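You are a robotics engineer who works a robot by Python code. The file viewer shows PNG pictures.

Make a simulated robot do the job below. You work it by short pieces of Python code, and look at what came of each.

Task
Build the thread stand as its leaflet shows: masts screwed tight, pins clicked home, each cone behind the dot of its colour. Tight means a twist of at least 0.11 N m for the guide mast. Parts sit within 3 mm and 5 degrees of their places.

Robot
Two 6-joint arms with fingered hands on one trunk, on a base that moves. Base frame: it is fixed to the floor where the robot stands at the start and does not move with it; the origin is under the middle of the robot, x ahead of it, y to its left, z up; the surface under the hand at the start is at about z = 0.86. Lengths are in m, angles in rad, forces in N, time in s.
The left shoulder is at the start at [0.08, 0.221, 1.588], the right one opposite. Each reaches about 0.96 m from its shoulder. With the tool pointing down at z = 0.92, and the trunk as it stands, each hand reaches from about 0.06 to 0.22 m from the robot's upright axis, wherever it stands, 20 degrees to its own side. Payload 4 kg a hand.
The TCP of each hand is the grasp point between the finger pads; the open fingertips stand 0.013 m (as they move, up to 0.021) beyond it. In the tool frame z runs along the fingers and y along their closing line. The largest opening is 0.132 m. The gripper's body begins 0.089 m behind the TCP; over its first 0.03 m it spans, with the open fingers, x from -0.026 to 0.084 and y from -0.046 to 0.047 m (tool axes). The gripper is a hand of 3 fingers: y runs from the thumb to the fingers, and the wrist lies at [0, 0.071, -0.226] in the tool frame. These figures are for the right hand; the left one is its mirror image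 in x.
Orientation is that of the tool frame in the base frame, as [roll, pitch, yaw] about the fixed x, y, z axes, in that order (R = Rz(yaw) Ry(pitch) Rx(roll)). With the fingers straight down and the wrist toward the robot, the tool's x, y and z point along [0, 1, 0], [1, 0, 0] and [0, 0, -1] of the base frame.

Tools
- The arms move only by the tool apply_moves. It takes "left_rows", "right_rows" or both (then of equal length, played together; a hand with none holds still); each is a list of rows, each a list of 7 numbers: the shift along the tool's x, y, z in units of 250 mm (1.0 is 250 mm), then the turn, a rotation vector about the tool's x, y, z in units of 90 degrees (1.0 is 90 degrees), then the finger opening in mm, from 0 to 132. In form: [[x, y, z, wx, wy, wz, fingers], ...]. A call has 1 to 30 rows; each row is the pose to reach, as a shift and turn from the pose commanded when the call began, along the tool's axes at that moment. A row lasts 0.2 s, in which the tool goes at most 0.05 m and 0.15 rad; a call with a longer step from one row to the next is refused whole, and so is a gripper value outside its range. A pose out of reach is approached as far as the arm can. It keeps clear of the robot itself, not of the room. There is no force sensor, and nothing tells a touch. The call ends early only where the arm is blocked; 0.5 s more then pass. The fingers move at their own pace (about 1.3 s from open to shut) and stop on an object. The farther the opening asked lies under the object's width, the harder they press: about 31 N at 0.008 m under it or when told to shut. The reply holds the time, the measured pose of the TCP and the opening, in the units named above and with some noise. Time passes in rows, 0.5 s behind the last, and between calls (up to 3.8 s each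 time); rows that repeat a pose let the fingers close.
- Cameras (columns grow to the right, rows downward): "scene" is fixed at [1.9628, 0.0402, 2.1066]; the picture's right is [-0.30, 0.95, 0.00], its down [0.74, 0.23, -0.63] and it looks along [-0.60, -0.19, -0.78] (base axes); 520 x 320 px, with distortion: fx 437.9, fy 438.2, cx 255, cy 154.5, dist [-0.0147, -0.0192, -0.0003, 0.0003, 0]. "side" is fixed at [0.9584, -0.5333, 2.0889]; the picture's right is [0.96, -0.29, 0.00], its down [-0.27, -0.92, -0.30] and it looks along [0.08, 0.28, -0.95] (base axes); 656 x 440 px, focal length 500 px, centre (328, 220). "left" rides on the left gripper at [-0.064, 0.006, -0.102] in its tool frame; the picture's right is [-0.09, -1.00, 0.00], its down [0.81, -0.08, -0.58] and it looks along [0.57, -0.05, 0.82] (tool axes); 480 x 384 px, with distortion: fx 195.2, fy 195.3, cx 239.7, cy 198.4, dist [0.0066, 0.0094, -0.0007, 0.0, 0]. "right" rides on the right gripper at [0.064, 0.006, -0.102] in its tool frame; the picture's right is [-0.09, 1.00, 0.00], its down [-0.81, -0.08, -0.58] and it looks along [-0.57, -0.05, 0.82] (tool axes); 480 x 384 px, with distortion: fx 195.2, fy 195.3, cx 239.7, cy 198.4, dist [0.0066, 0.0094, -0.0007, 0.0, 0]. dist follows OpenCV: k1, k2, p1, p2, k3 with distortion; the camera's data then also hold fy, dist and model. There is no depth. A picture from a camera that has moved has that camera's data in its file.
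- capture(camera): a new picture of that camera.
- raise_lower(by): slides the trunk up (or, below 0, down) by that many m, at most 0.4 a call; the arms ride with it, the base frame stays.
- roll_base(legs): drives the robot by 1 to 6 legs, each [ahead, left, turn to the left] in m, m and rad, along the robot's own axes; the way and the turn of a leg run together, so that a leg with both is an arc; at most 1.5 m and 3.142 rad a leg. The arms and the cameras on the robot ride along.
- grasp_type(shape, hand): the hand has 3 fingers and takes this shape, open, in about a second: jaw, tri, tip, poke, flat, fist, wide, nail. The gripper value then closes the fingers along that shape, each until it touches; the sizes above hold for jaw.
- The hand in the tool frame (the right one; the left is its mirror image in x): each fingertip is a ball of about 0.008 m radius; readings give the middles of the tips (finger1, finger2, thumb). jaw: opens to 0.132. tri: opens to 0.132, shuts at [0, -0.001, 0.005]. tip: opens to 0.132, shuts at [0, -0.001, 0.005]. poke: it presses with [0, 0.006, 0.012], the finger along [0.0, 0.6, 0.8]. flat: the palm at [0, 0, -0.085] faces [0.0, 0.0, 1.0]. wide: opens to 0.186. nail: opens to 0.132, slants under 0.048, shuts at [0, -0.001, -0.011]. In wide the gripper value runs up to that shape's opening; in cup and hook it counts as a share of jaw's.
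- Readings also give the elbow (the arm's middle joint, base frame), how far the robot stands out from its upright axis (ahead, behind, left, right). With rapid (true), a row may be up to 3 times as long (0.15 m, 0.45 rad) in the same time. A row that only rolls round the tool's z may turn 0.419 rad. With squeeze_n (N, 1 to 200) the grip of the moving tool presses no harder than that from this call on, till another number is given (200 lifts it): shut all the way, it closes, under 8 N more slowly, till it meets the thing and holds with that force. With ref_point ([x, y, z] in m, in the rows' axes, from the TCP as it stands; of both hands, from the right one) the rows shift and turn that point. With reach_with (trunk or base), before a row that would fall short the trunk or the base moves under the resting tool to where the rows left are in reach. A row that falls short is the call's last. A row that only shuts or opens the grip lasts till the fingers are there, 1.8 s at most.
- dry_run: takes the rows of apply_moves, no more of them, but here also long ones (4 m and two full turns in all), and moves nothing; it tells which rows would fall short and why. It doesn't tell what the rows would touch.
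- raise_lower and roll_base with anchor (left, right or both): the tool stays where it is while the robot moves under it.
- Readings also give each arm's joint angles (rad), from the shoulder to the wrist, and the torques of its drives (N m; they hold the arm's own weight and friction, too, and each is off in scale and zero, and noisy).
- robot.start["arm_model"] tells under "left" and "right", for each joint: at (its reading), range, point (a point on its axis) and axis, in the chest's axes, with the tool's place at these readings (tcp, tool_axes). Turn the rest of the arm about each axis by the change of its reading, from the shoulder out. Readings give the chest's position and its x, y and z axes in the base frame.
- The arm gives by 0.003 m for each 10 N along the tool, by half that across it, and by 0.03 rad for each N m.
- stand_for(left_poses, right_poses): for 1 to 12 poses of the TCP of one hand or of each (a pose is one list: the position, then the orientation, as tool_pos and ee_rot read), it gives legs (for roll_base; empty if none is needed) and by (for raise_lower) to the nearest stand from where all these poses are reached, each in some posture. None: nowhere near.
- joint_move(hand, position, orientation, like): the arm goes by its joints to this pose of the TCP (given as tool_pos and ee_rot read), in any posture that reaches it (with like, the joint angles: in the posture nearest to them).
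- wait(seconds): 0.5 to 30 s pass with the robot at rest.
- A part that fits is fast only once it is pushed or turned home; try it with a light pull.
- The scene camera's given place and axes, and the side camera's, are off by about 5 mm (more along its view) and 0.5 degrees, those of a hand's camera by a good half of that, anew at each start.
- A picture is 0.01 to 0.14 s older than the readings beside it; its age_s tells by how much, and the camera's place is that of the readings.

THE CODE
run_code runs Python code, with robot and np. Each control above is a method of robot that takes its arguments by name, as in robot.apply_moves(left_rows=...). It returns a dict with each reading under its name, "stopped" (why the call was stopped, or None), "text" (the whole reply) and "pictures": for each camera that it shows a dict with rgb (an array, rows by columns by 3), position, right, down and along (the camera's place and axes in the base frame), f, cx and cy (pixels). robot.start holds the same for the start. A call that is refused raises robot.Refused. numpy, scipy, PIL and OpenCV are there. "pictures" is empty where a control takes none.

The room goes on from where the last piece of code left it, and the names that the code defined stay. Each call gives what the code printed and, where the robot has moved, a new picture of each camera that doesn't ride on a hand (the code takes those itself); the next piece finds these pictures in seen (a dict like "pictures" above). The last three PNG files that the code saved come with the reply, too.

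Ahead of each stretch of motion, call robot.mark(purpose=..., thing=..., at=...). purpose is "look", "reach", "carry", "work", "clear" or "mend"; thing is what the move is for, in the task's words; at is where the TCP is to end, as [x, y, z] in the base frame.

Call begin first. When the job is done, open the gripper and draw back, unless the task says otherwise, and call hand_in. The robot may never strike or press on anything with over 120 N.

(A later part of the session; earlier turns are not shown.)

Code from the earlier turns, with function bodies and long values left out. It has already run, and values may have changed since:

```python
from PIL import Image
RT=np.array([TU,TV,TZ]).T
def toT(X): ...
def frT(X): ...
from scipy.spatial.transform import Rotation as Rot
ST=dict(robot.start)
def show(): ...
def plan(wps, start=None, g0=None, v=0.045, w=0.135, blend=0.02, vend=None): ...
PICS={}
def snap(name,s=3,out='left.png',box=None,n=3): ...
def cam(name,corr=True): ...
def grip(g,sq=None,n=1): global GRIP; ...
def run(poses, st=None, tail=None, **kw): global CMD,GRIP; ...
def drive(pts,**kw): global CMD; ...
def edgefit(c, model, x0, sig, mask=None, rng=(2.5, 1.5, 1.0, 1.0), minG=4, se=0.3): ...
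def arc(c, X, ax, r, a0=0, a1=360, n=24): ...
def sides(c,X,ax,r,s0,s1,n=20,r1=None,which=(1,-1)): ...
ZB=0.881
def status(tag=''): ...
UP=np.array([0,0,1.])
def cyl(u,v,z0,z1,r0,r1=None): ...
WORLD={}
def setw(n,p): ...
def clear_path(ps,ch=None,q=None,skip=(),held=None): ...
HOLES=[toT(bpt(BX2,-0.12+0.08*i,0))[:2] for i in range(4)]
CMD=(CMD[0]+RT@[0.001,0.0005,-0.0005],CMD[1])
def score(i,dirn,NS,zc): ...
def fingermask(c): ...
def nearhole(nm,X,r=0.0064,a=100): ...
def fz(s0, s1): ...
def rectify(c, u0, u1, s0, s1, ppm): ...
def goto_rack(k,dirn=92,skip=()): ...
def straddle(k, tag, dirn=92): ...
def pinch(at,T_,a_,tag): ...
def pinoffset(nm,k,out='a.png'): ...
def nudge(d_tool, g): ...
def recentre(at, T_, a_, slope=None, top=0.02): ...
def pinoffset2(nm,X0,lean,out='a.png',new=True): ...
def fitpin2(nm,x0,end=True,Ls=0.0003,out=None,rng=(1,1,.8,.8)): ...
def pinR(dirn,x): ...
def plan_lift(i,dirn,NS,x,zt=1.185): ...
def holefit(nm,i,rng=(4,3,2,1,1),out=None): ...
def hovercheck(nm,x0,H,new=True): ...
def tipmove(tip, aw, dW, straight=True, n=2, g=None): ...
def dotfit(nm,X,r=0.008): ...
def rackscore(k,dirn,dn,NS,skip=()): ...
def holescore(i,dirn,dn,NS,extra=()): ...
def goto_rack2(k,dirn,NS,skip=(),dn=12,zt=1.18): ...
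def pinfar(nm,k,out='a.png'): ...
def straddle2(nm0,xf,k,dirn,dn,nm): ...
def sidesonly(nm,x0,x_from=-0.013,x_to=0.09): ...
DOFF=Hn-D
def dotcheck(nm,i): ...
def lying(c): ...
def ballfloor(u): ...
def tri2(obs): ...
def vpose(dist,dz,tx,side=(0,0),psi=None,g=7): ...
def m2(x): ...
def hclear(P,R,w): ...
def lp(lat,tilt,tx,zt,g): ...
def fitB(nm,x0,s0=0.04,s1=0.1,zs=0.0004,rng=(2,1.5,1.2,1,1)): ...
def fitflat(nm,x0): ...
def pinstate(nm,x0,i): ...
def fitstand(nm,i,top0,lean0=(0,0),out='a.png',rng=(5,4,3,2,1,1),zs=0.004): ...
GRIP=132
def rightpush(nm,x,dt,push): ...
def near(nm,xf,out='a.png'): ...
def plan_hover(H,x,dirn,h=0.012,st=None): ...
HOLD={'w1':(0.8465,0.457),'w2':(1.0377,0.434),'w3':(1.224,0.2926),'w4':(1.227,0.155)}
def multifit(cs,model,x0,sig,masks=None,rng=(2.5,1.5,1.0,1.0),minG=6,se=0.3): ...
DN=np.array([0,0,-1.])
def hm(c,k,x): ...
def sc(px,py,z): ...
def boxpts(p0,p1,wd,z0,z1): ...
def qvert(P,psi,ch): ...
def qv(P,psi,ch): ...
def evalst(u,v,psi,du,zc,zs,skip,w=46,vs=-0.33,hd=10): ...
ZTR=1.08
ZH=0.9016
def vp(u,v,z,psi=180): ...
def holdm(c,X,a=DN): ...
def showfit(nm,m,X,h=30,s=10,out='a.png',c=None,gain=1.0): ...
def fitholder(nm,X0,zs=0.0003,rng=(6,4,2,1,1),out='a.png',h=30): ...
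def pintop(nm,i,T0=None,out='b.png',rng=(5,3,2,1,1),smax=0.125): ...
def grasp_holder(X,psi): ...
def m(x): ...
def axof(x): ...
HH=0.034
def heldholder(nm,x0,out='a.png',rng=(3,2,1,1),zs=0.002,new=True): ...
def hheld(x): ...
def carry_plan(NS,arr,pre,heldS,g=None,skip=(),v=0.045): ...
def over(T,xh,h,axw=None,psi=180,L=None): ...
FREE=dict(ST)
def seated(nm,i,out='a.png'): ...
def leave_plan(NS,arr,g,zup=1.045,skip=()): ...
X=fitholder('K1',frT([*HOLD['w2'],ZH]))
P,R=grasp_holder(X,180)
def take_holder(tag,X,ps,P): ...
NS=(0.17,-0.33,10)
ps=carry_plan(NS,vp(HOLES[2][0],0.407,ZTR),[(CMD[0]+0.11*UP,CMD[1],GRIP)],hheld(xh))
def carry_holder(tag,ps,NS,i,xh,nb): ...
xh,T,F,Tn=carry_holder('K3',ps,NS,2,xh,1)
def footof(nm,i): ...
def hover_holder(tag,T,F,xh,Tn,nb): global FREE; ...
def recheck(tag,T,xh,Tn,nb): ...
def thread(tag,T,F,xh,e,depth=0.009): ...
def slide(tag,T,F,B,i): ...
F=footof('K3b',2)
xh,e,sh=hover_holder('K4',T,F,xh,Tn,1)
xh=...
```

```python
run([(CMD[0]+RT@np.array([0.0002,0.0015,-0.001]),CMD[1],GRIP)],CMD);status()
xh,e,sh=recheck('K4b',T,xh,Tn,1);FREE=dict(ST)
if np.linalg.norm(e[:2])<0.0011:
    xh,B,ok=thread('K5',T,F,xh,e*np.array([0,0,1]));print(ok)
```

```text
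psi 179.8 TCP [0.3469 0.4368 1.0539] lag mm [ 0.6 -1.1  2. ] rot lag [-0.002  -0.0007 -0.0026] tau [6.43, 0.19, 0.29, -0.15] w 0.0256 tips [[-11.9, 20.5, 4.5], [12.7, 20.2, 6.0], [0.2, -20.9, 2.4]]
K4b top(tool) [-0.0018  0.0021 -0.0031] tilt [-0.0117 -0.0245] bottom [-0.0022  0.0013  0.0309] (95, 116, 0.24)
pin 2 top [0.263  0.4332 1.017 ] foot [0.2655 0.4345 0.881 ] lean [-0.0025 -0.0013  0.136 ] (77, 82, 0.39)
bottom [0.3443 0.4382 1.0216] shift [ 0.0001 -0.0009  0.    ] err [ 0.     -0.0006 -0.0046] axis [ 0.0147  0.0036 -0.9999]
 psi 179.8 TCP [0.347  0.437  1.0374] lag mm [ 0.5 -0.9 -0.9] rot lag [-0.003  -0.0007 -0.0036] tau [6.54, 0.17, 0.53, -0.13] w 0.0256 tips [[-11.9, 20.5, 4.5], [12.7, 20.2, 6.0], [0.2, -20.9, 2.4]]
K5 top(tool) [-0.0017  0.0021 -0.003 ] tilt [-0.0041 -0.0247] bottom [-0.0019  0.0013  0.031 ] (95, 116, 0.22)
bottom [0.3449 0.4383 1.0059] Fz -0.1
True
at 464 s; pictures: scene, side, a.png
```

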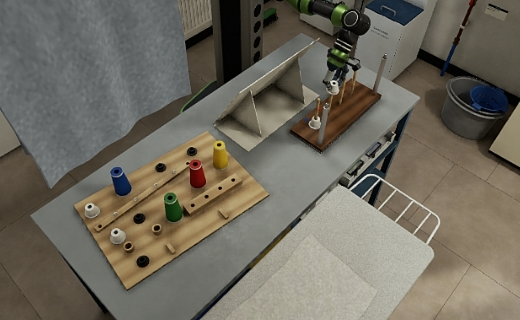

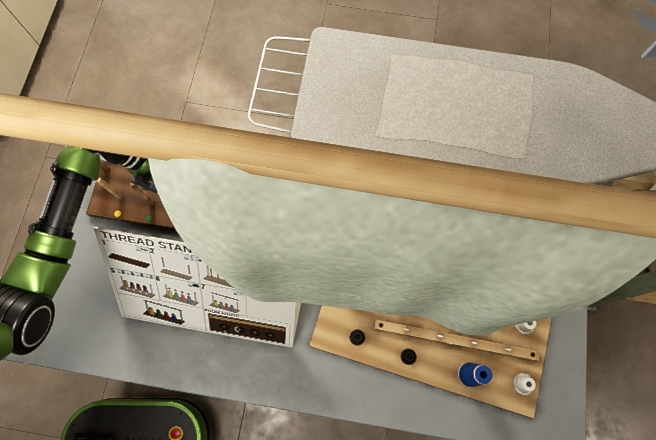

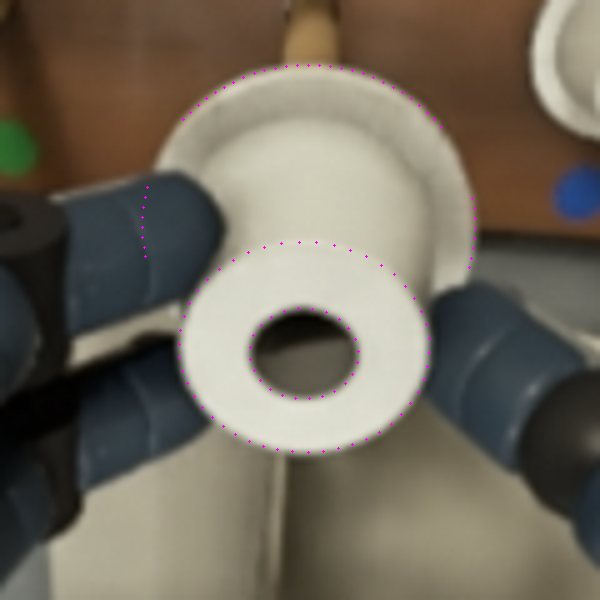

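```python
slide('K6',T,F,B,2)
NS=(1.0,-0.33,10)
ps=leave_plan(NS,vp(HOLD['w3'][0],0.415,1.06),46)
```

```text
psi 179.8 TCP [0.3463 0.4365 0.934 ] lag mm [-0.3  0.1 -1.2] rot lag [-0.002  -0.0007 -0.0026] tau [6.01, 0.22, 0.34, -0.13] w 0.0241 tips [[-11.9, 20.5, 4.5], [11.3, 18.2, 5.0], [-0.1, -20.9, 3.8]]
Fz 0.3
holder top [0.3453 0.4374 0.9166] height 0.0356 (57, 68, 0.36)
{'n': 5, 'err': 0.0, 'margin': 0.37, 'q4': 1.02, 'clear': (0.0144, 'q3'), 'at': 0} (0.0325, 'q4', np.float64(0.04)) hov [0.4121 0.4087 1.06  ]
at 467 s; pictures: scene, side, a.png
```

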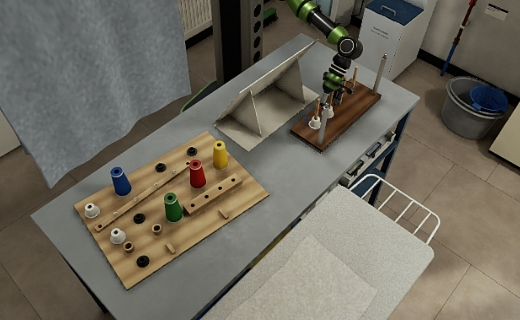

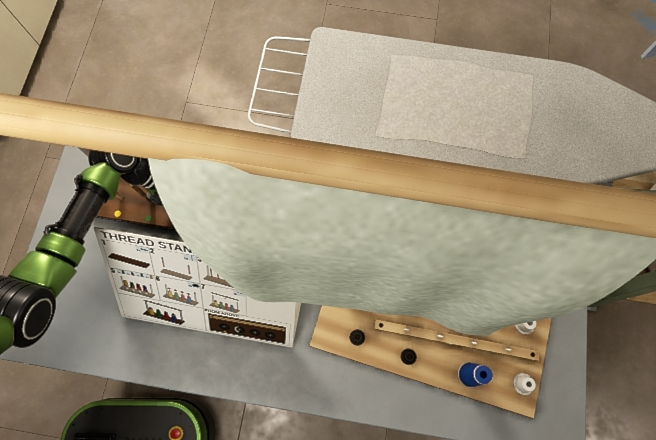

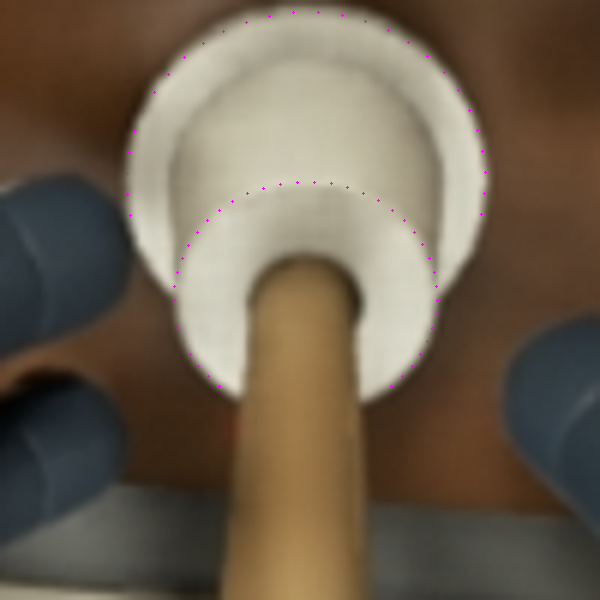

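```python
def dense(ps,st=None,n=3):
    st=st or CMD;out=[];pa,Ra,ga=st[0],st[1],GRIP
    for pb,Rb,gb in ps:
        rv=Rot.from_matrix(Ra.T@Rb).as_rotvec()
        for s in np.arange(1,n+1)/n: out.append((pa+(pb-pa)*s,Ra@Rot.from_rotvec(rv*s).as_matrix(),ga+(gb-ga)*s))
        pa,Ra,ga=pb,Rb,gb
    return out
info=clear_path(dense(ps))[0];print(info,[toT(p[0]) for p in ps]);assert info['clear'][0]>0.01
robot.mark(purpose="clear",thing="white cone seat",at=list(map(float,ps[-1][0])))
run(ps,CMD);snap('L0',out=None)
robot.mark(purpose="reach",thing="white cone seat",at=list(map(float,frT([*HOLD['w3'],0.8996]))))
drive([NS]);show();snap('L1',out=None)
X=fitholder('L1',frT([*HOLD['w3'],ZH]))
P,R=grasp_holder(X,180)
ps=plan([(P+0.06*UP,R,46),(P,R,46)],start=CMD,blend=0.025);print(clear_path(dense(ps),skip=('w3',)))
Image.fromarray(PICS['L1']['rgb']).resize((1200,960),Image.BICUBIC).save('c.png')
```

```text
{'n': 15, 'err': 0.0, 'margin': 0.37, 'q4': 0.95, 'clear': (0.0104, 'q3'), 'at': 0} [array([0.3465, 0.4364, 0.9598]), array([0.3465, 0.4364, 1.0045]), array([0.3538, 0.4334, 1.046 ]), array([0.394 , 0.4164, 1.0558]), array([0.4121, 0.4087, 1.06  ])]
t 474.3 TCP(T) [1.2259 0.4131 1.0581] psi 179.7 z(T) [ 0.0036  0.001  -1.    ] grip 0.0457 stand [ 0.998 -0.329 10.118] chest z 1.5703
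  q [1.182, 0.401, 0.0, 1.408, 0.684, -1.62, 1.887] tau [1.57, 18.28, -0.33, 6.53, 0.11, 0.5, 0.03]
holder [1.2247 0.2918 0.9017] tool [0.1211 0.0015 0.1563] [0.0001 0.0002 0.0003] (75, 76, 0.23)
({'n': 18, 'err': 0.0, 'margin': 0.4, 'q4': 1.37, 'clear': (0.036, 'sockB'), 'at': 17}, array([ 1.1073,  0.0929,  0.    ,  1.3684,  0.6907, -1.299 ,  1.7269]))
at 474 s; pictures: scene, side, a.png, c.png
```

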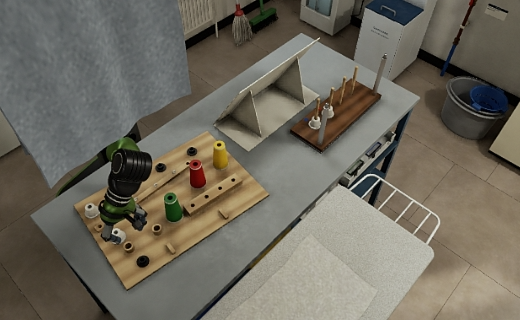

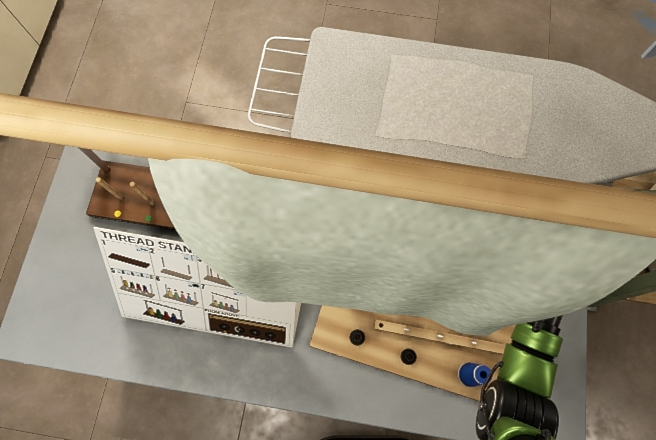

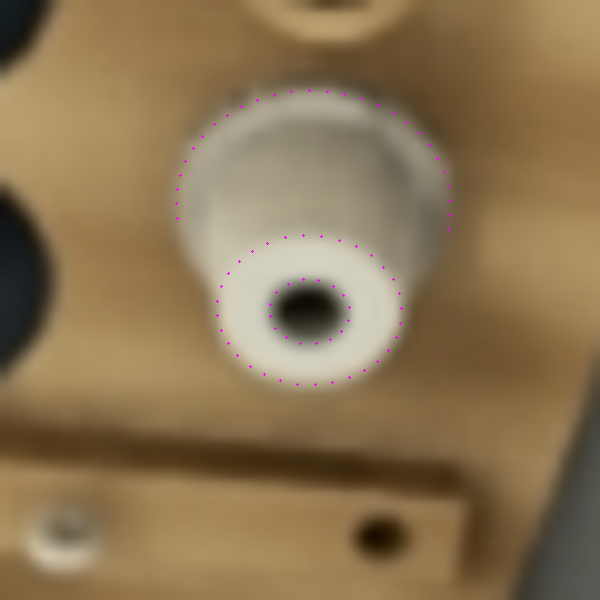

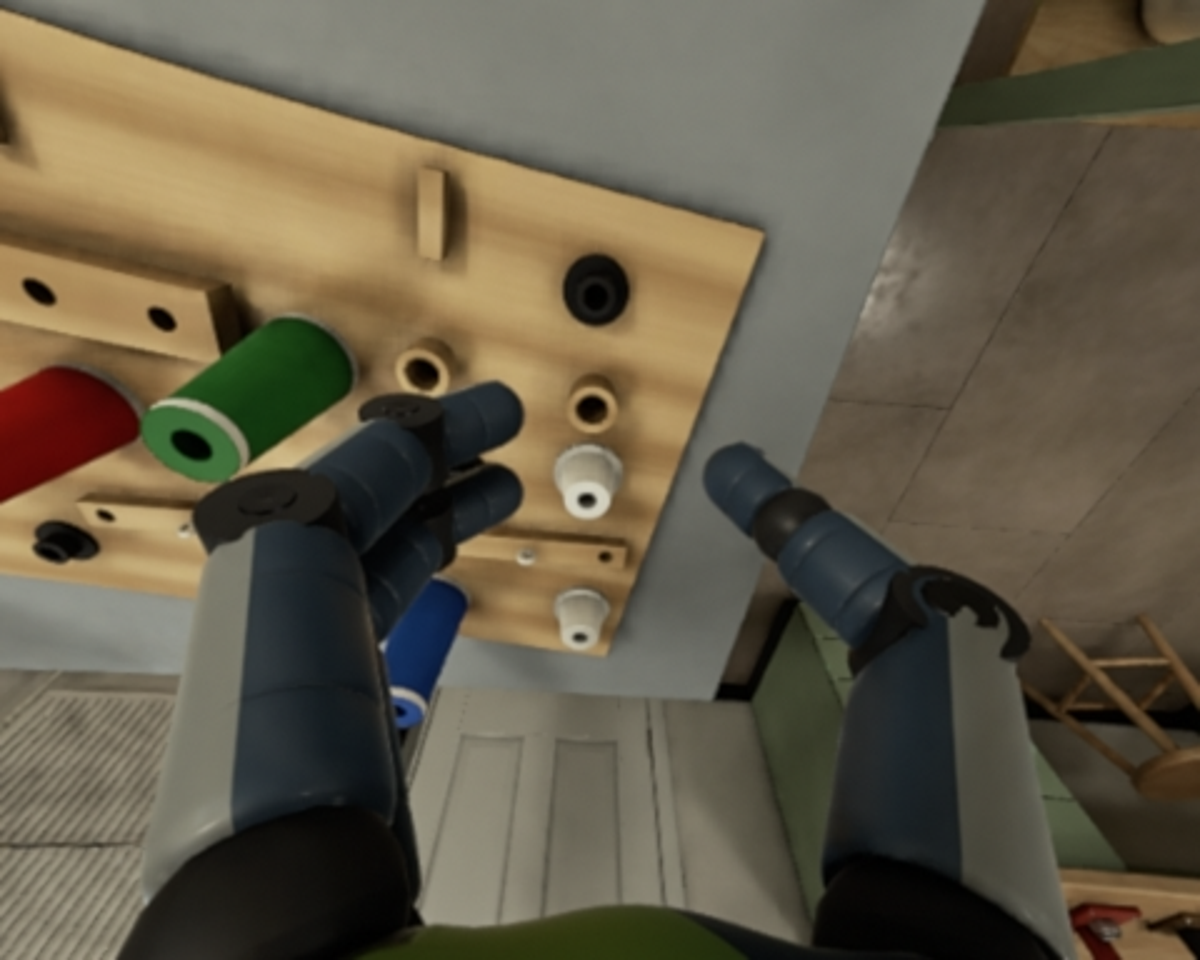

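```python
xh=take_holder('L2',X,ps,P)
WORLD.pop('w3',None)
NS=(0.06,-0.33,10)
ps=carry_plan(NS,vp(HOLES[1][0],0.405,ZTR),[(CMD[0]+0.06*UP,CMD[1],GRIP)],hheld(xh))
```

```text
holder [1.2241 0.2919 0.9022] tool [-0.0023  0.0025 -0.0041] [0.     0.0001 0.0001] (73, 76, 0.33)
offset [-0.0023  0.0009 -0.0016]
 psi -179.9 TCP [1.2258 0.2899 0.8991] lag mm [-0.6 -1.9 -0.6] rot lag [-0.003   0.0016  0.0014] tau [6.77, 0.12, 0.25, -0.06] w 0.0252 tips [[-11.7, 21.7, 4.6], [12.3, 18.2, 5.3], [-0.3, -19.7, 3.9]]
L2b top(tool) [-0.0011  0.002  -0.0034] tilt [ 0.0219 -0.0405] bottom [-0.0003  0.0006  0.0306] (98, 116, 0.3)
{'n': 7, 'err': 0.0, 'margin': 0.32, 'q4': 1.44, 'clear': (0.0241, 'sockB'), 'at': 0} (0.0327, 'q2', np.float64(1.0)) hov [1.2024 0.4062 1.08  ]
at 477 s; pictures: scene, side, a.png
```

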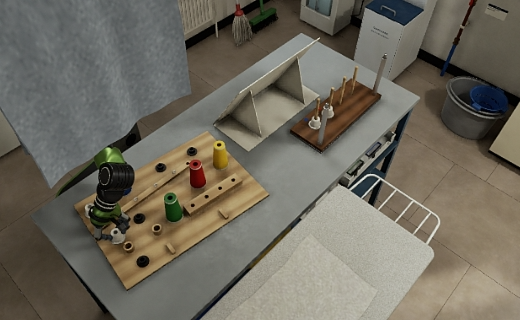

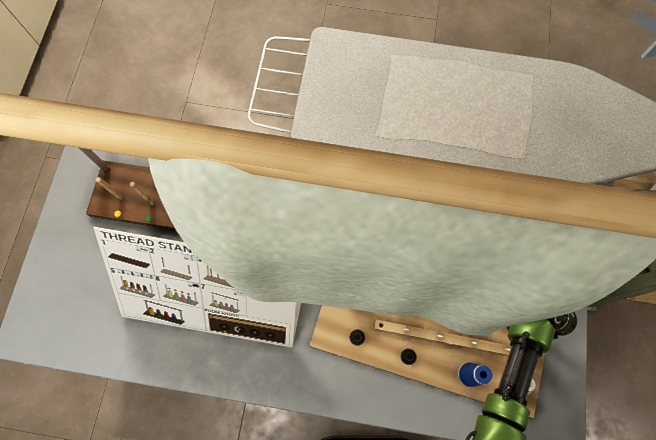

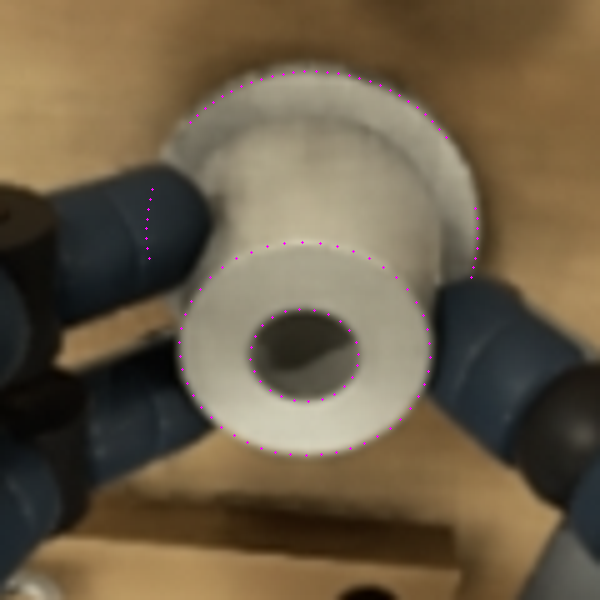

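```python
xh,T,F,Tn=carry_holder('L3',ps,NS,1,xh,0)
F=footof('L3b',1)
```

```text
L3a top(tool) [-0.0018  0.0016 -0.0019] tilt [-0.016  -0.0235] bottom [-0.0024  0.0008  0.0321] (96, 116, 0.2)
 psi -179.9 TCP [1.2024 0.4057 1.0799] lag mm [-0.  -0.5 -0.1] rot lag [-0.004   0.0016 -0.0007] tau [6.32, 0.12, 0.36, 0.0] w 0.0255 tips [[-11.5, 21.0, 4.7], [11.8, 18.4, 4.4], [-0.3, -19.7, 3.9]]
t 484.1 TCP(T) [0.2769 0.4119 1.0785] psi -179.6 z(T) [-0.0046 -0.003  -1.    ] grip 0.0255 stand [ 0.081 -0.325 10.118] chest z 1.5703
  q [1.223, 0.38, 0.0, 1.508, 0.693, -1.703, 1.911] tau [2.78, 16.66, -0.42, 6.74, 0.21, 0.33, -0.09]
L3b top(tool) [-0.0024  0.0015 -0.0027] tilt [-0.0051 -0.0228] bottom [-0.0026  0.0008  0.0313] (93, 116, 0.26)
pin 2 top [0.2633 0.4354 1.017 ] foot [0.2644 0.4345 0.881 ] lean [-0.001   0.0009  0.136 ] (75, 82, 0.35)
pin 1 top [0.1834 0.4305 1.017 ] foot [0.1859 0.4345 0.881 ] lean [-0.0025 -0.004   0.136 ] (79, 82, 0.25)
foot from dot [0.2625 0.4352 0.881 ] 0.0096 (19, 32, 0.38)
at 484 s; pictures: scene, side, a.png, b.png, c.png
```

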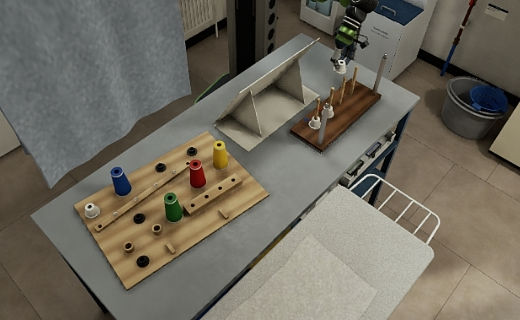

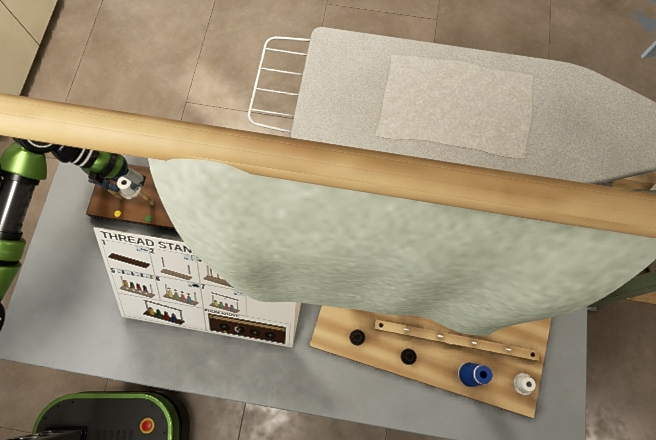

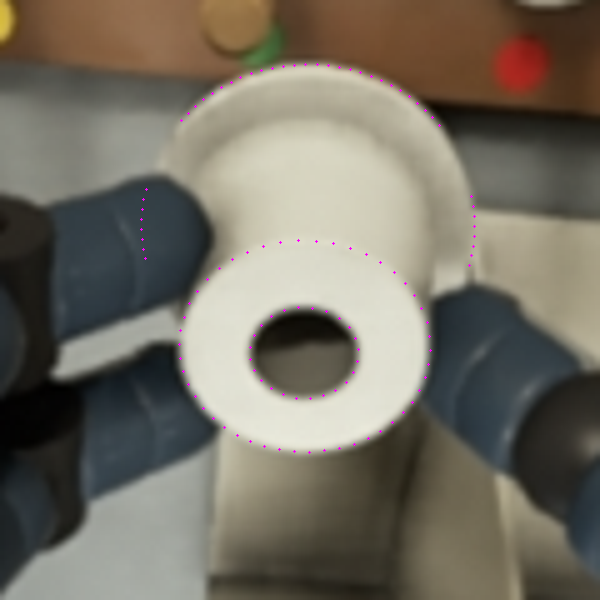

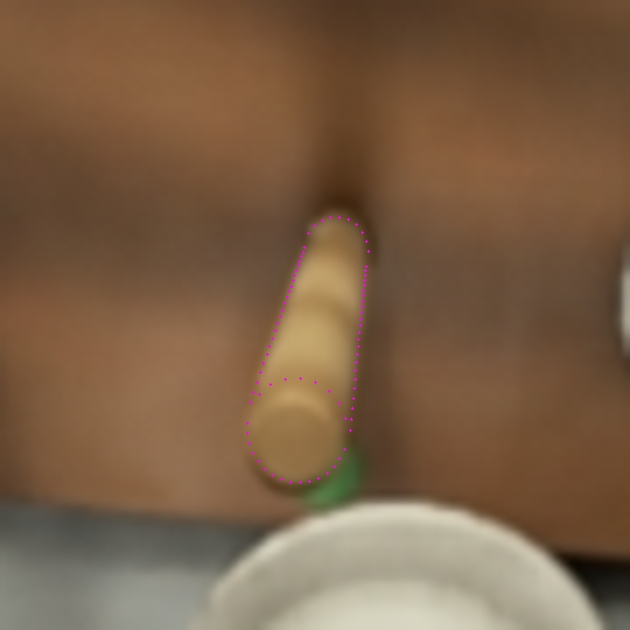

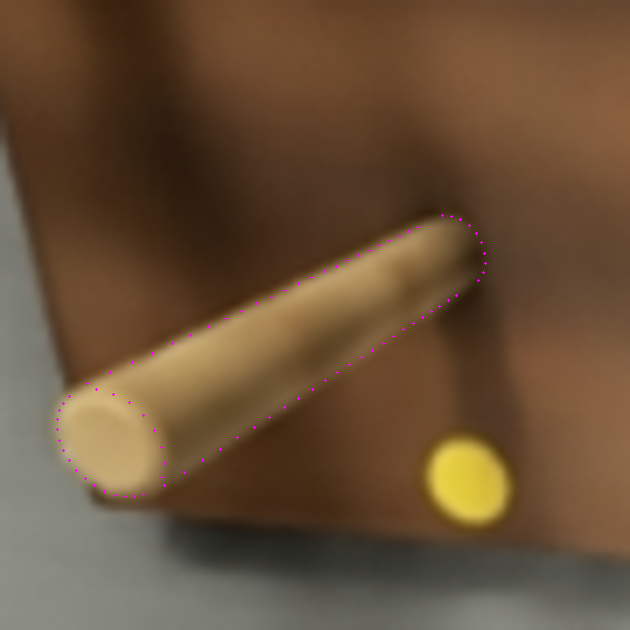

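```python
F=(footof('L3b',0)+footof('L3b',2))/2
xh,e,sh=hover_holder('L4',T,F,xh,Tn,0)
if np.linalg.norm(e[:2])<0.0012:
    xh,B,ok=thread('L5',T,F,xh,e*np.array([0.5,0.5,1]));print(ok)
```

```text
foot from dot [0.1851 0.4348 0.881 ] 0.0081 (32, 32, 0.08)
foot from dot [0.3446 0.4367 0.881 ] 0.0076 (32, 32, 0.13)
 psi 179.9 TCP [0.2641 0.4324 1.0532] lag mm [-0.5 -0.4 -0.1] rot lag [ 0.0006 -0.0027 -0.0016] tau [5.85, 0.09, 0.49, -0.13] w 0.0255 tips [[-11.5, 21.0, 4.7], [11.8, 18.4, 4.4], [-0.3, -19.7, 3.9]]
L4 top(tool) [-0.0025  0.0016 -0.0028] tilt [-0.0017 -0.0246] bottom [-0.0026  0.0007  0.0312] (96, 116, 0.22)
pin 1 top [0.183  0.4302 1.017 ] foot [0.1858 0.4343 0.881 ] lean [-0.0028 -0.0041  0.136 ] (77, 82, 0.34)
bottom [0.2627 0.4343 1.0219] shift [-0.0004 -0.0004  0.    ] err [ 0.0003  0.0009 -0.0049] axis [ 0.011  -0.0025 -0.9999]
 psi 179.9 TCP [0.2662 0.4332 1.04  ] lag mm [ 1.3 -0.1  0.7] rot lag [ 0.0006 -0.0027 -0.0016] tau [6.35, 0.18, 0.53, -0.08] w 0.0255 tips [[-11.5, 21.0, 4.7], [11.8, 18.4, 4.4], [-0.3, -19.7, 3.9]]
L5 top(tool) [-0.0025  0.0016 -0.0028] tilt [-0.0025 -0.0248] bottom [-0.0025  0.0007  0.0312] (93, 116, 0.19)
bottom [0.2638 0.4347 1.0086] Fz -1.1
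True
at 486 s; pictures: scene, side, a.png
```

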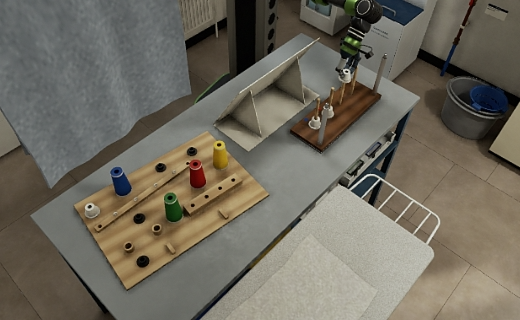

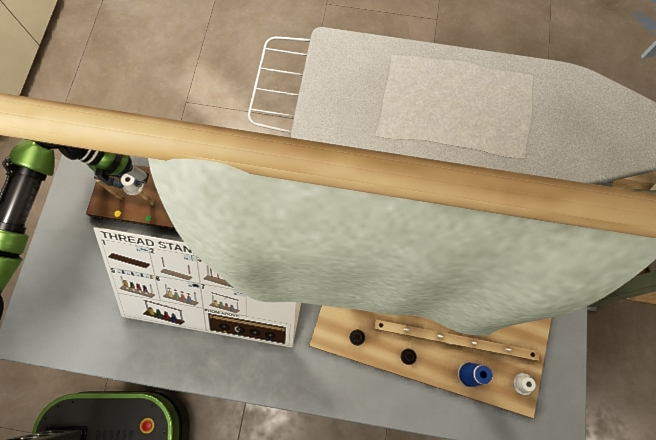

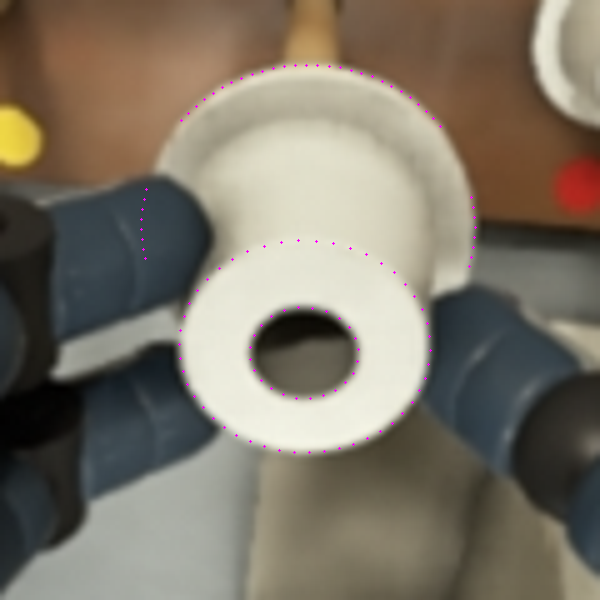

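```python
slide('L6',T,F,B,1)
NS=(0.99,-0.33,10)
ps=leave_plan(NS,vp(HOLD['w4'][0],0.41,1.06),46)
def leave(tag,ps,NS,thing,nxt,at):
    info=clear_path(dense(ps))[0];assert info['clear'][0]>0.008,info
    robot.mark(purpose="clear",thing=thing,at=list(map(float,ps[-1][0])))
    run(ps,CMD);snap(tag+'0',out=None)
    robot.mark(purpose="reach",thing=nxt,at=list(map(float,at)))
    drive([NS]);show();snap(tag+'1',out=None)
leave('M',ps,NS,"white cone seat","white cone seat",frT([*HOLD['w4'],0.8996]))
X=fitholder('M1',frT([*HOLD['w4'],ZH]),out='b.png')
P,R=grasp_holder(X,180)
ps=plan([(P+0.065*UP,R,46),(P,R,46)],start=CMD,blend=0.025);print(clear_path(dense(ps),skip=('w4',)))
```

```text
psi 179.9 TCP [0.2646 0.434  0.9365] lag mm [-1.1 -0.3  1.3] rot lag [ 0.0006 -0.0027 -0.0016] tau [5.86, 0.24, 0.35, -0.04] w 0.0255 tips [[-11.5, 21.0, 4.7], [11.8, 18.4, 4.4], [-0.3, -19.7, 3.9]]
Fz -1.0
holder top [0.265  0.4354 0.9159] height 0.0349 (59, 68, 0.35)
{'n': 5, 'err': 0.0, 'margin': 0.4, 'q4': 1.05, 'clear': (0.0136, 'q2'), 'at': 0} (0.0312, 'q4', np.float64(0.17)) hov [0.3161 0.4156 1.06  ]
t 496.6 TCP(T) [1.2411 0.4002 1.0604] psi 178.9 z(T) [-0.0036 -0.0009 -1.    ] grip 0.0458 stand [ 0.987 -0.335  9.144] chest z 1.5697
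  q [1.154, 0.401, 0.0, 1.421, 0.677, -1.611, 1.913] tau [2.66, 17.15, -0.01, 6.81, 0.21, 0.39, -0.06]
holder [1.2285 0.1541 0.9016] tool [0.2455 0.0072 0.1586] [0.0002 0.0003 0.0003] (75, 76, 0.31)
({'n': 27, 'err': 0.0, 'margin': 0.41, 'q4': 1.42, 'clear': (0.0407, 'bar'), 'at': 26}, array([ 0.9534, -0.2248,  0.    ,  1.7016,  0.6644, -1.2063,  1.8718]))
at 497 s; pictures: scene, side, a.png, b.png
```

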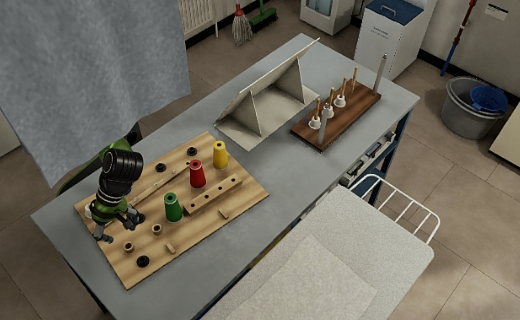

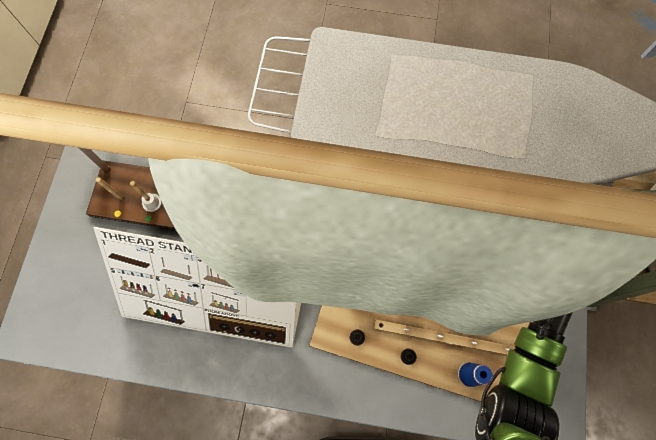

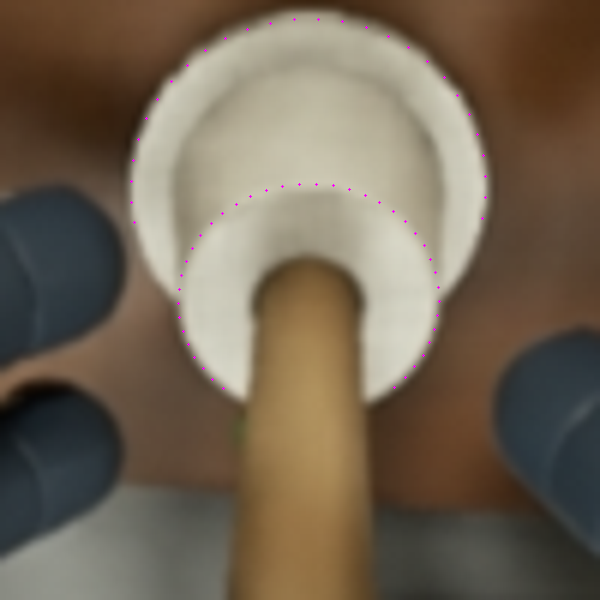

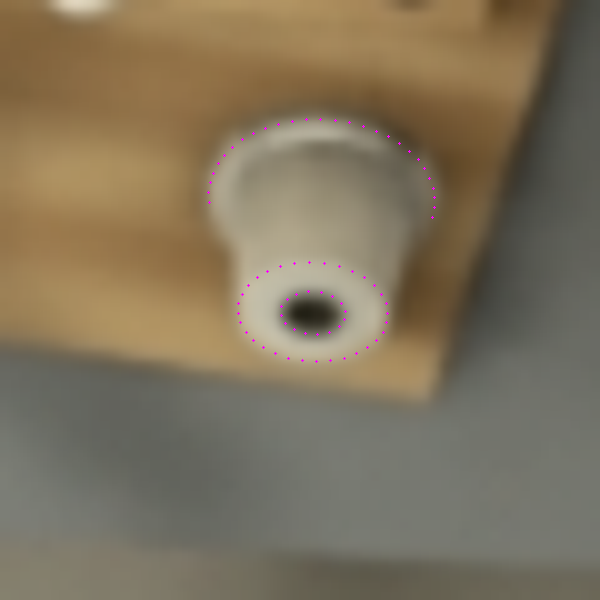

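```python
xh=take_holder('M2',X,ps,P)
WORLD.pop('w4',None)
NS=(-0.005,-0.33,10)
ps=carry_plan(NS,vp(HOLES[0][0],0.399,ZTR),[(CMD[0]+0.07*UP,CMD[1],GRIP)],hheld(xh))
```

```text
holder [1.228  0.1535 0.9015] tool [ 0.0016  0.0012 -0.0023] [0.     0.0001 0.0002] (72, 76, 0.33)
offset [ 0.0016 -0.0004  0.0002]
 psi 179.9 TCP [1.2291 0.1552 0.8998] lag mm [-1.   1.1  0.2] rot lag [-0.001  -0.0036 -0.0026] tau [6.54, 0.23, 0.48, -0.04] w 0.0266 tips [[-11.8, 19.1, 3.7], [11.9, 20.7, 4.5], [-0.2, -20.1, 3.1]]
M2b top(tool) [ 0.0016  0.0016 -0.0029] tilt [-0.0282 -0.0253] bottom [0.0006 0.0008 0.0311] (91, 116, 0.27)
{'n': 9, 'err': 0.0, 'margin': 0.3, 'q4': 1.52, 'clear': (0.0372, 'bar'), 'at': 0} (0.0333, 'q1', np.float64(1.0)) hov [1.1886 0.3907 1.08  ]
at 501 s; pictures: scene, side, a.png
```

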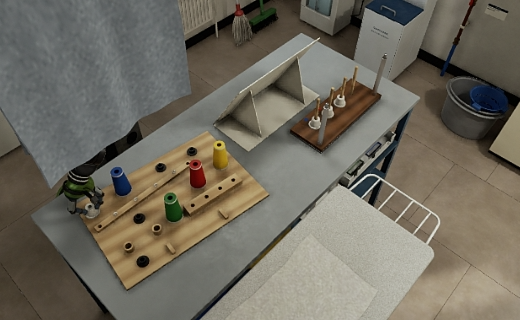

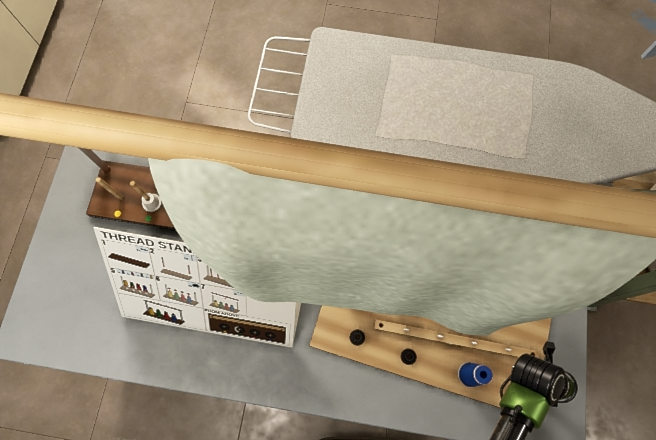

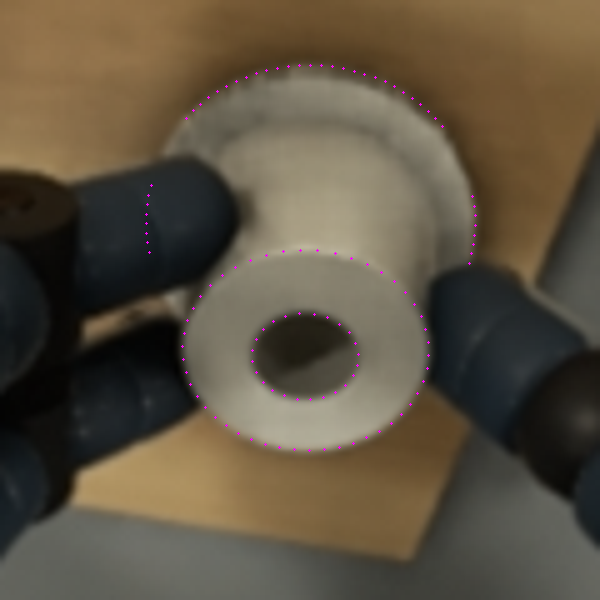

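```python
def pintop(nm,i,T0=None,out='b.png',rng=(5,3,2,1,1),smax=None):
    # top of a pin; with a holder on it only the upper 90 mm are used and the foot is taken from the map
    c=cam(nm);F0=frT([*HOLES[i][:2],ZB]);T0=F0+0.136*UP if T0 is None else T0;has='s%d'%(i+1) in WORLD
    def m(x):
        T=np.array([x[0],x[1],1.017]);F=np.array([x[2],x[3],ZB]);a=(F-T)/np.linalg.norm(F-T)
        o=[arc(c,T+a*0.0008,a,0.0057,80,280,22)]+sides(c,T,a,0.006,0.002,smax or (0.06 if has else 0.125),24)
        return o if has else o+[arc(c,F,a,0.0062,-80,80,10)]
    x,sd,info=edgefit(c,m,[*T0[:2],*F0[:2]],[.006,.006,.002,.002],fingermask(c),rng=rng);T=np.array([x[0],x[1],1.017]);F=np.array([x[2],x[3],ZB])
    print('pin',i+1,'top',toT(T),'foot',toT(F),'lean',(T-F)@RT,info)
    if out: showfit(nm,m(x),(T+F)/2,45,7,out)
    return T,F
xh,T,F,Tn=carry_holder('M3',ps,NS,0,xh,1)
F=footof('M3b',0)
```

```text
M3a top(tool) [ 0.0024  0.0013 -0.0012] tilt [-0.0234 -0.0484] bottom [ 0.0016 -0.0003  0.0327] (88, 116, 0.42)
 psi 178.9 TCP [1.1858 0.3871 1.0793] lag mm [-2.9 -3.6 -0.7] rot lag [ 0.0009 -0.0036 -0.0047] tau [6.79, 0.29, 0.45, -0.09] w 0.0249 tips [[-11.8, 19.1, 3.7], [11.9, 20.7, 4.5], [-0.3, -20.0, 4.2]]
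t 509.1 TCP(T) [0.1788 0.387  1.0793] psi -179.3 z(T) [ 0.0016  0.001  -1.    ] grip 0.0252 stand [-0.002 -0.342 11.092] chest z 1.5696
  q [1.248, 0.351, 0.0, 1.553, 0.705, -1.73, 1.895] tau [2.62, 16.3, -0.58, 6.79, 0.24, 0.39, -0.16]
M3b top(tool) [ 0.0012  0.0011 -0.0028] tilt [-0.0197 -0.0017] bottom [0.0005 0.0011 0.0312] (97, 116, 0.22)
pin 1 top [0.1848 0.4304 1.017 ] foot [0.1863 0.4329 0.881 ] lean [-0.0015 -0.0025  0.136 ] (77, 80, 0.35)
pin 2 top [0.2661 0.4346 1.017 ] foot [0.2624 0.4356 0.881 ] lean [ 0.0036 -0.001   0.136 ] (58, 70, 0.3)
foot from dot [0.1859 0.4336 0.881 ] 0.008 (32, 32, 0.06)
at 509 s; pictures: scene, side, a.png, b.png, c.png
```

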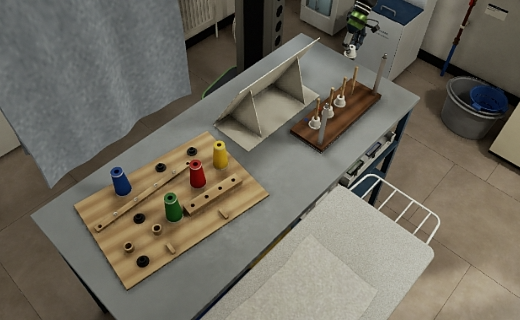

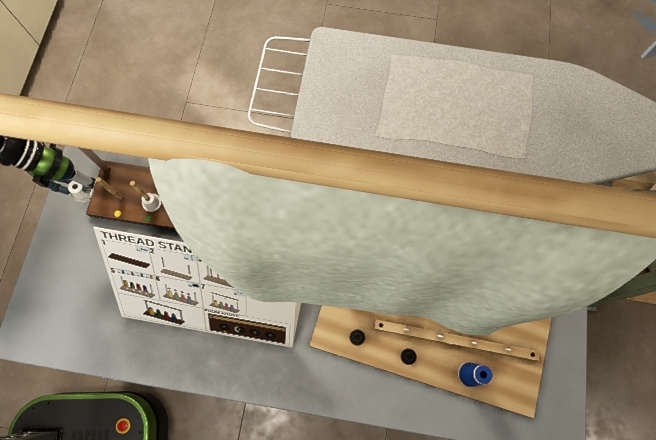

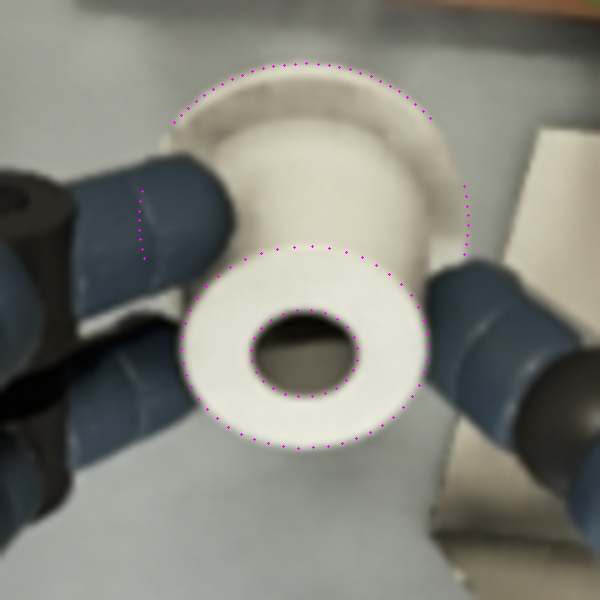

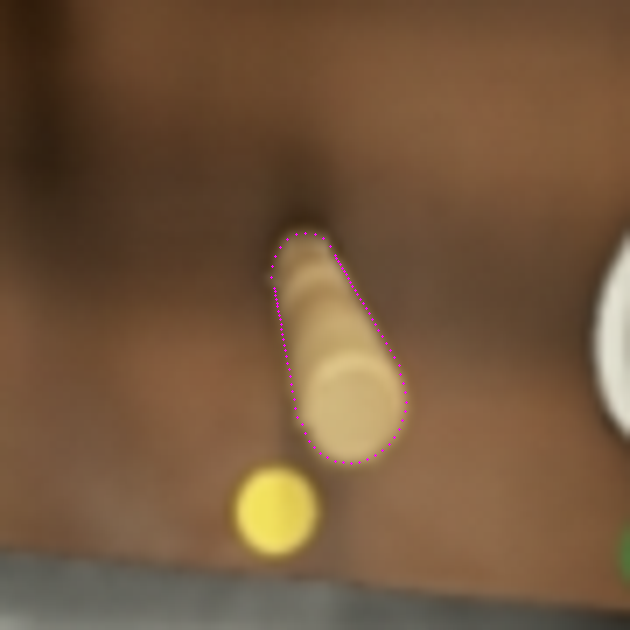

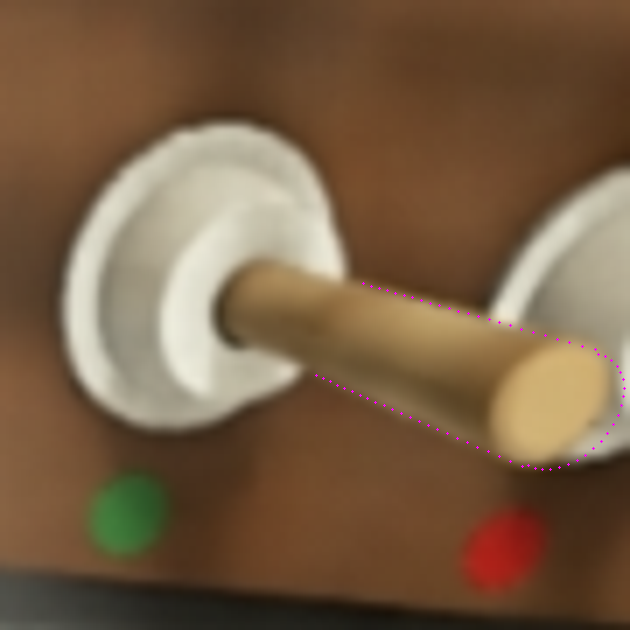

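```python
def topface(nm,T0,out=None,rng=(2,1.5,1,1)):
    c=cam(nm);m=lambda x:[arc(c,[x[0],x[1],1.017],DN,0.0054,0,360,28)]
    x,sd,info=edgefit(c,m,T0[:2],[.003,.003],fingermask(c),rng=rng);T=np.array([*x,1.017]);print('face',toT(T),info)
    if out: showfit(nm,m(x),T,20,15,out)
    return T
Tn=topface('M3b',frT([0.2640,0.4347,1.017]),'c.png')
def recheck(tag,T,xh,Tn,nb):
    x=heldholder(tag,xh);c=cam(tag);B=c['t']+c['R']@(x[:3]+axof(x)*HH)
    Tb=topface(tag,Tn,'b.png');sh=(Tb-Tn)*0.6;e=T+sh-B;print('bottom',toT(B),'shift',(Tb-Tn)@RT,'err',e@RT,'axis',(c['R']@axof(x))@RT)
    return x,e,sh
xh,e,sh=hover_holder('M4',T,F,xh,Tn,1)
```

```text
face [0.263  0.4357 1.017 ] (21, 28, 0.37)
 psi 179.9 TCP [0.1821 0.4311 1.0549] lag mm [-3.7 -0.1  1.7] rot lag [-0.0018 -0.005  -0.0015] tau [6.37, 0.16, 0.46, -0.15] w 0.0249 tips [[-11.4, 18.1, 3.4], [11.9, 20.1, 5.1], [0.7, -21.3, 3.7]]
M4 top(tool) [ 0.0011  0.0009 -0.0028] tilt [-0.0172  0.0081] bottom [0.0005 0.0012 0.0312] (95, 116, 0.17)
face [0.263  0.4357 1.017 ] (22, 28, 0.46)
bottom [0.1804 0.4294 1.0233] shift [-0.  0.  0.] err [ 0.0044  0.0011 -0.0063] axis [-0.0011  0.0069 -1.    ]
at 511 s; pictures: scene, side, c.png, a.png, b.png
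```

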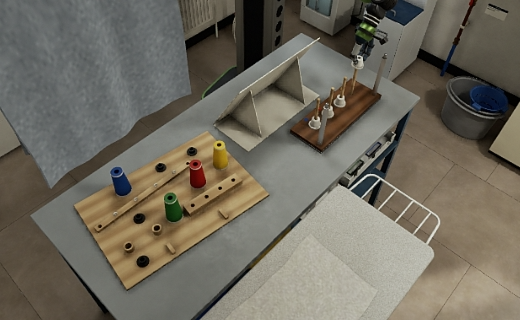

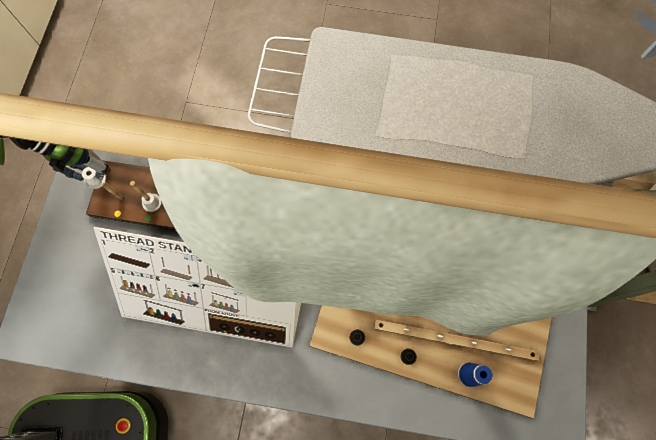

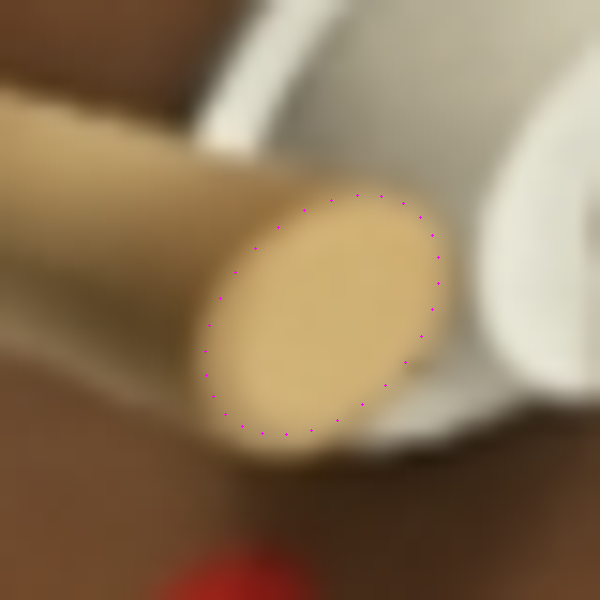

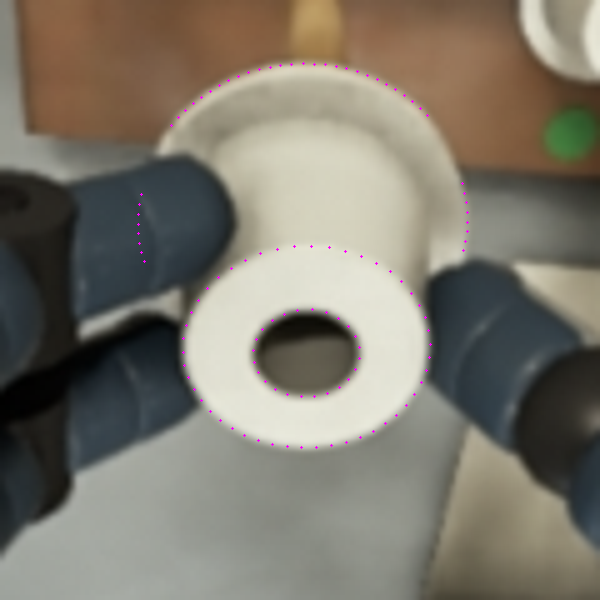

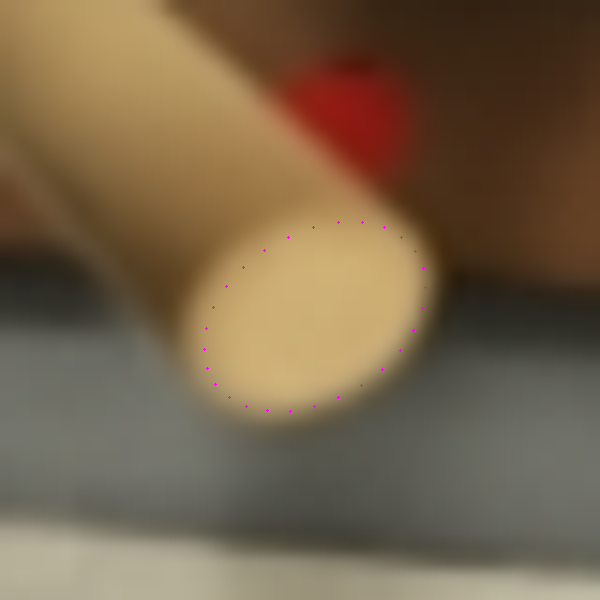

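```python
run([(CMD[0]+e*np.array([1,1,0])-0.0025*UP,CMD[1],GRIP)],CMD);status()
xh,e,sh=recheck('M4b',T,xh,Tn,1);FREE=dict(ST)
if np.linalg.norm(e[:2])<0.0013:
    xh,B,ok=thread('M5',T,F,xh,e*np.array([0.5,0.5,1]));print(ok)
```

```text
psi 180.0 TCP [0.1871 0.4328 1.0523] lag mm [-3.   0.5  1.6] rot lag [-0.0018 -0.005  -0.0005] tau [6.14, 0.28, 0.51, -0.04] w 0.0248 tips [[-11.9, 18.9, 4.9], [11.9, 20.1, 5.1], [0.7, -21.3, 3.7]]
M4b top(tool) [ 0.001   0.001  -0.0027] tilt [-0.0068  0.0033] bottom [0.0008 0.0011 0.0313] (98, 116, 0.18)
face [0.2639 0.4365 1.017 ] (21, 28, 0.48)
bottom [0.1861 0.4314 1.0205] shift [0.0008 0.0008 0.    ] err [-0.0009 -0.0004 -0.0035] axis [ 0.0043 -0.0031 -1.    ]
 psi 180.0 TCP [0.1878 0.434  1.0394] lag mm [-1.9  1.7  1.2] rot lag [-0.0018 -0.005  -0.0005] tau [6.63, 0.28, 0.43, -0.08] w 0.0248 tips [[-11.4, 19.6, 3.7], [11.9, 20.1, 5.1], [0.7, -21.3, 3.7]]
M5 top(tool) [ 0.0011  0.001  -0.0027] tilt [-0.013   0.0077] bottom [0.0006 0.0013 0.0313] (97, 116, 0.17)
bottom [0.1863 0.4323 1.0082] Fz -0.5
True
at 512 s; pictures: scene, side, b.png, a.png
```

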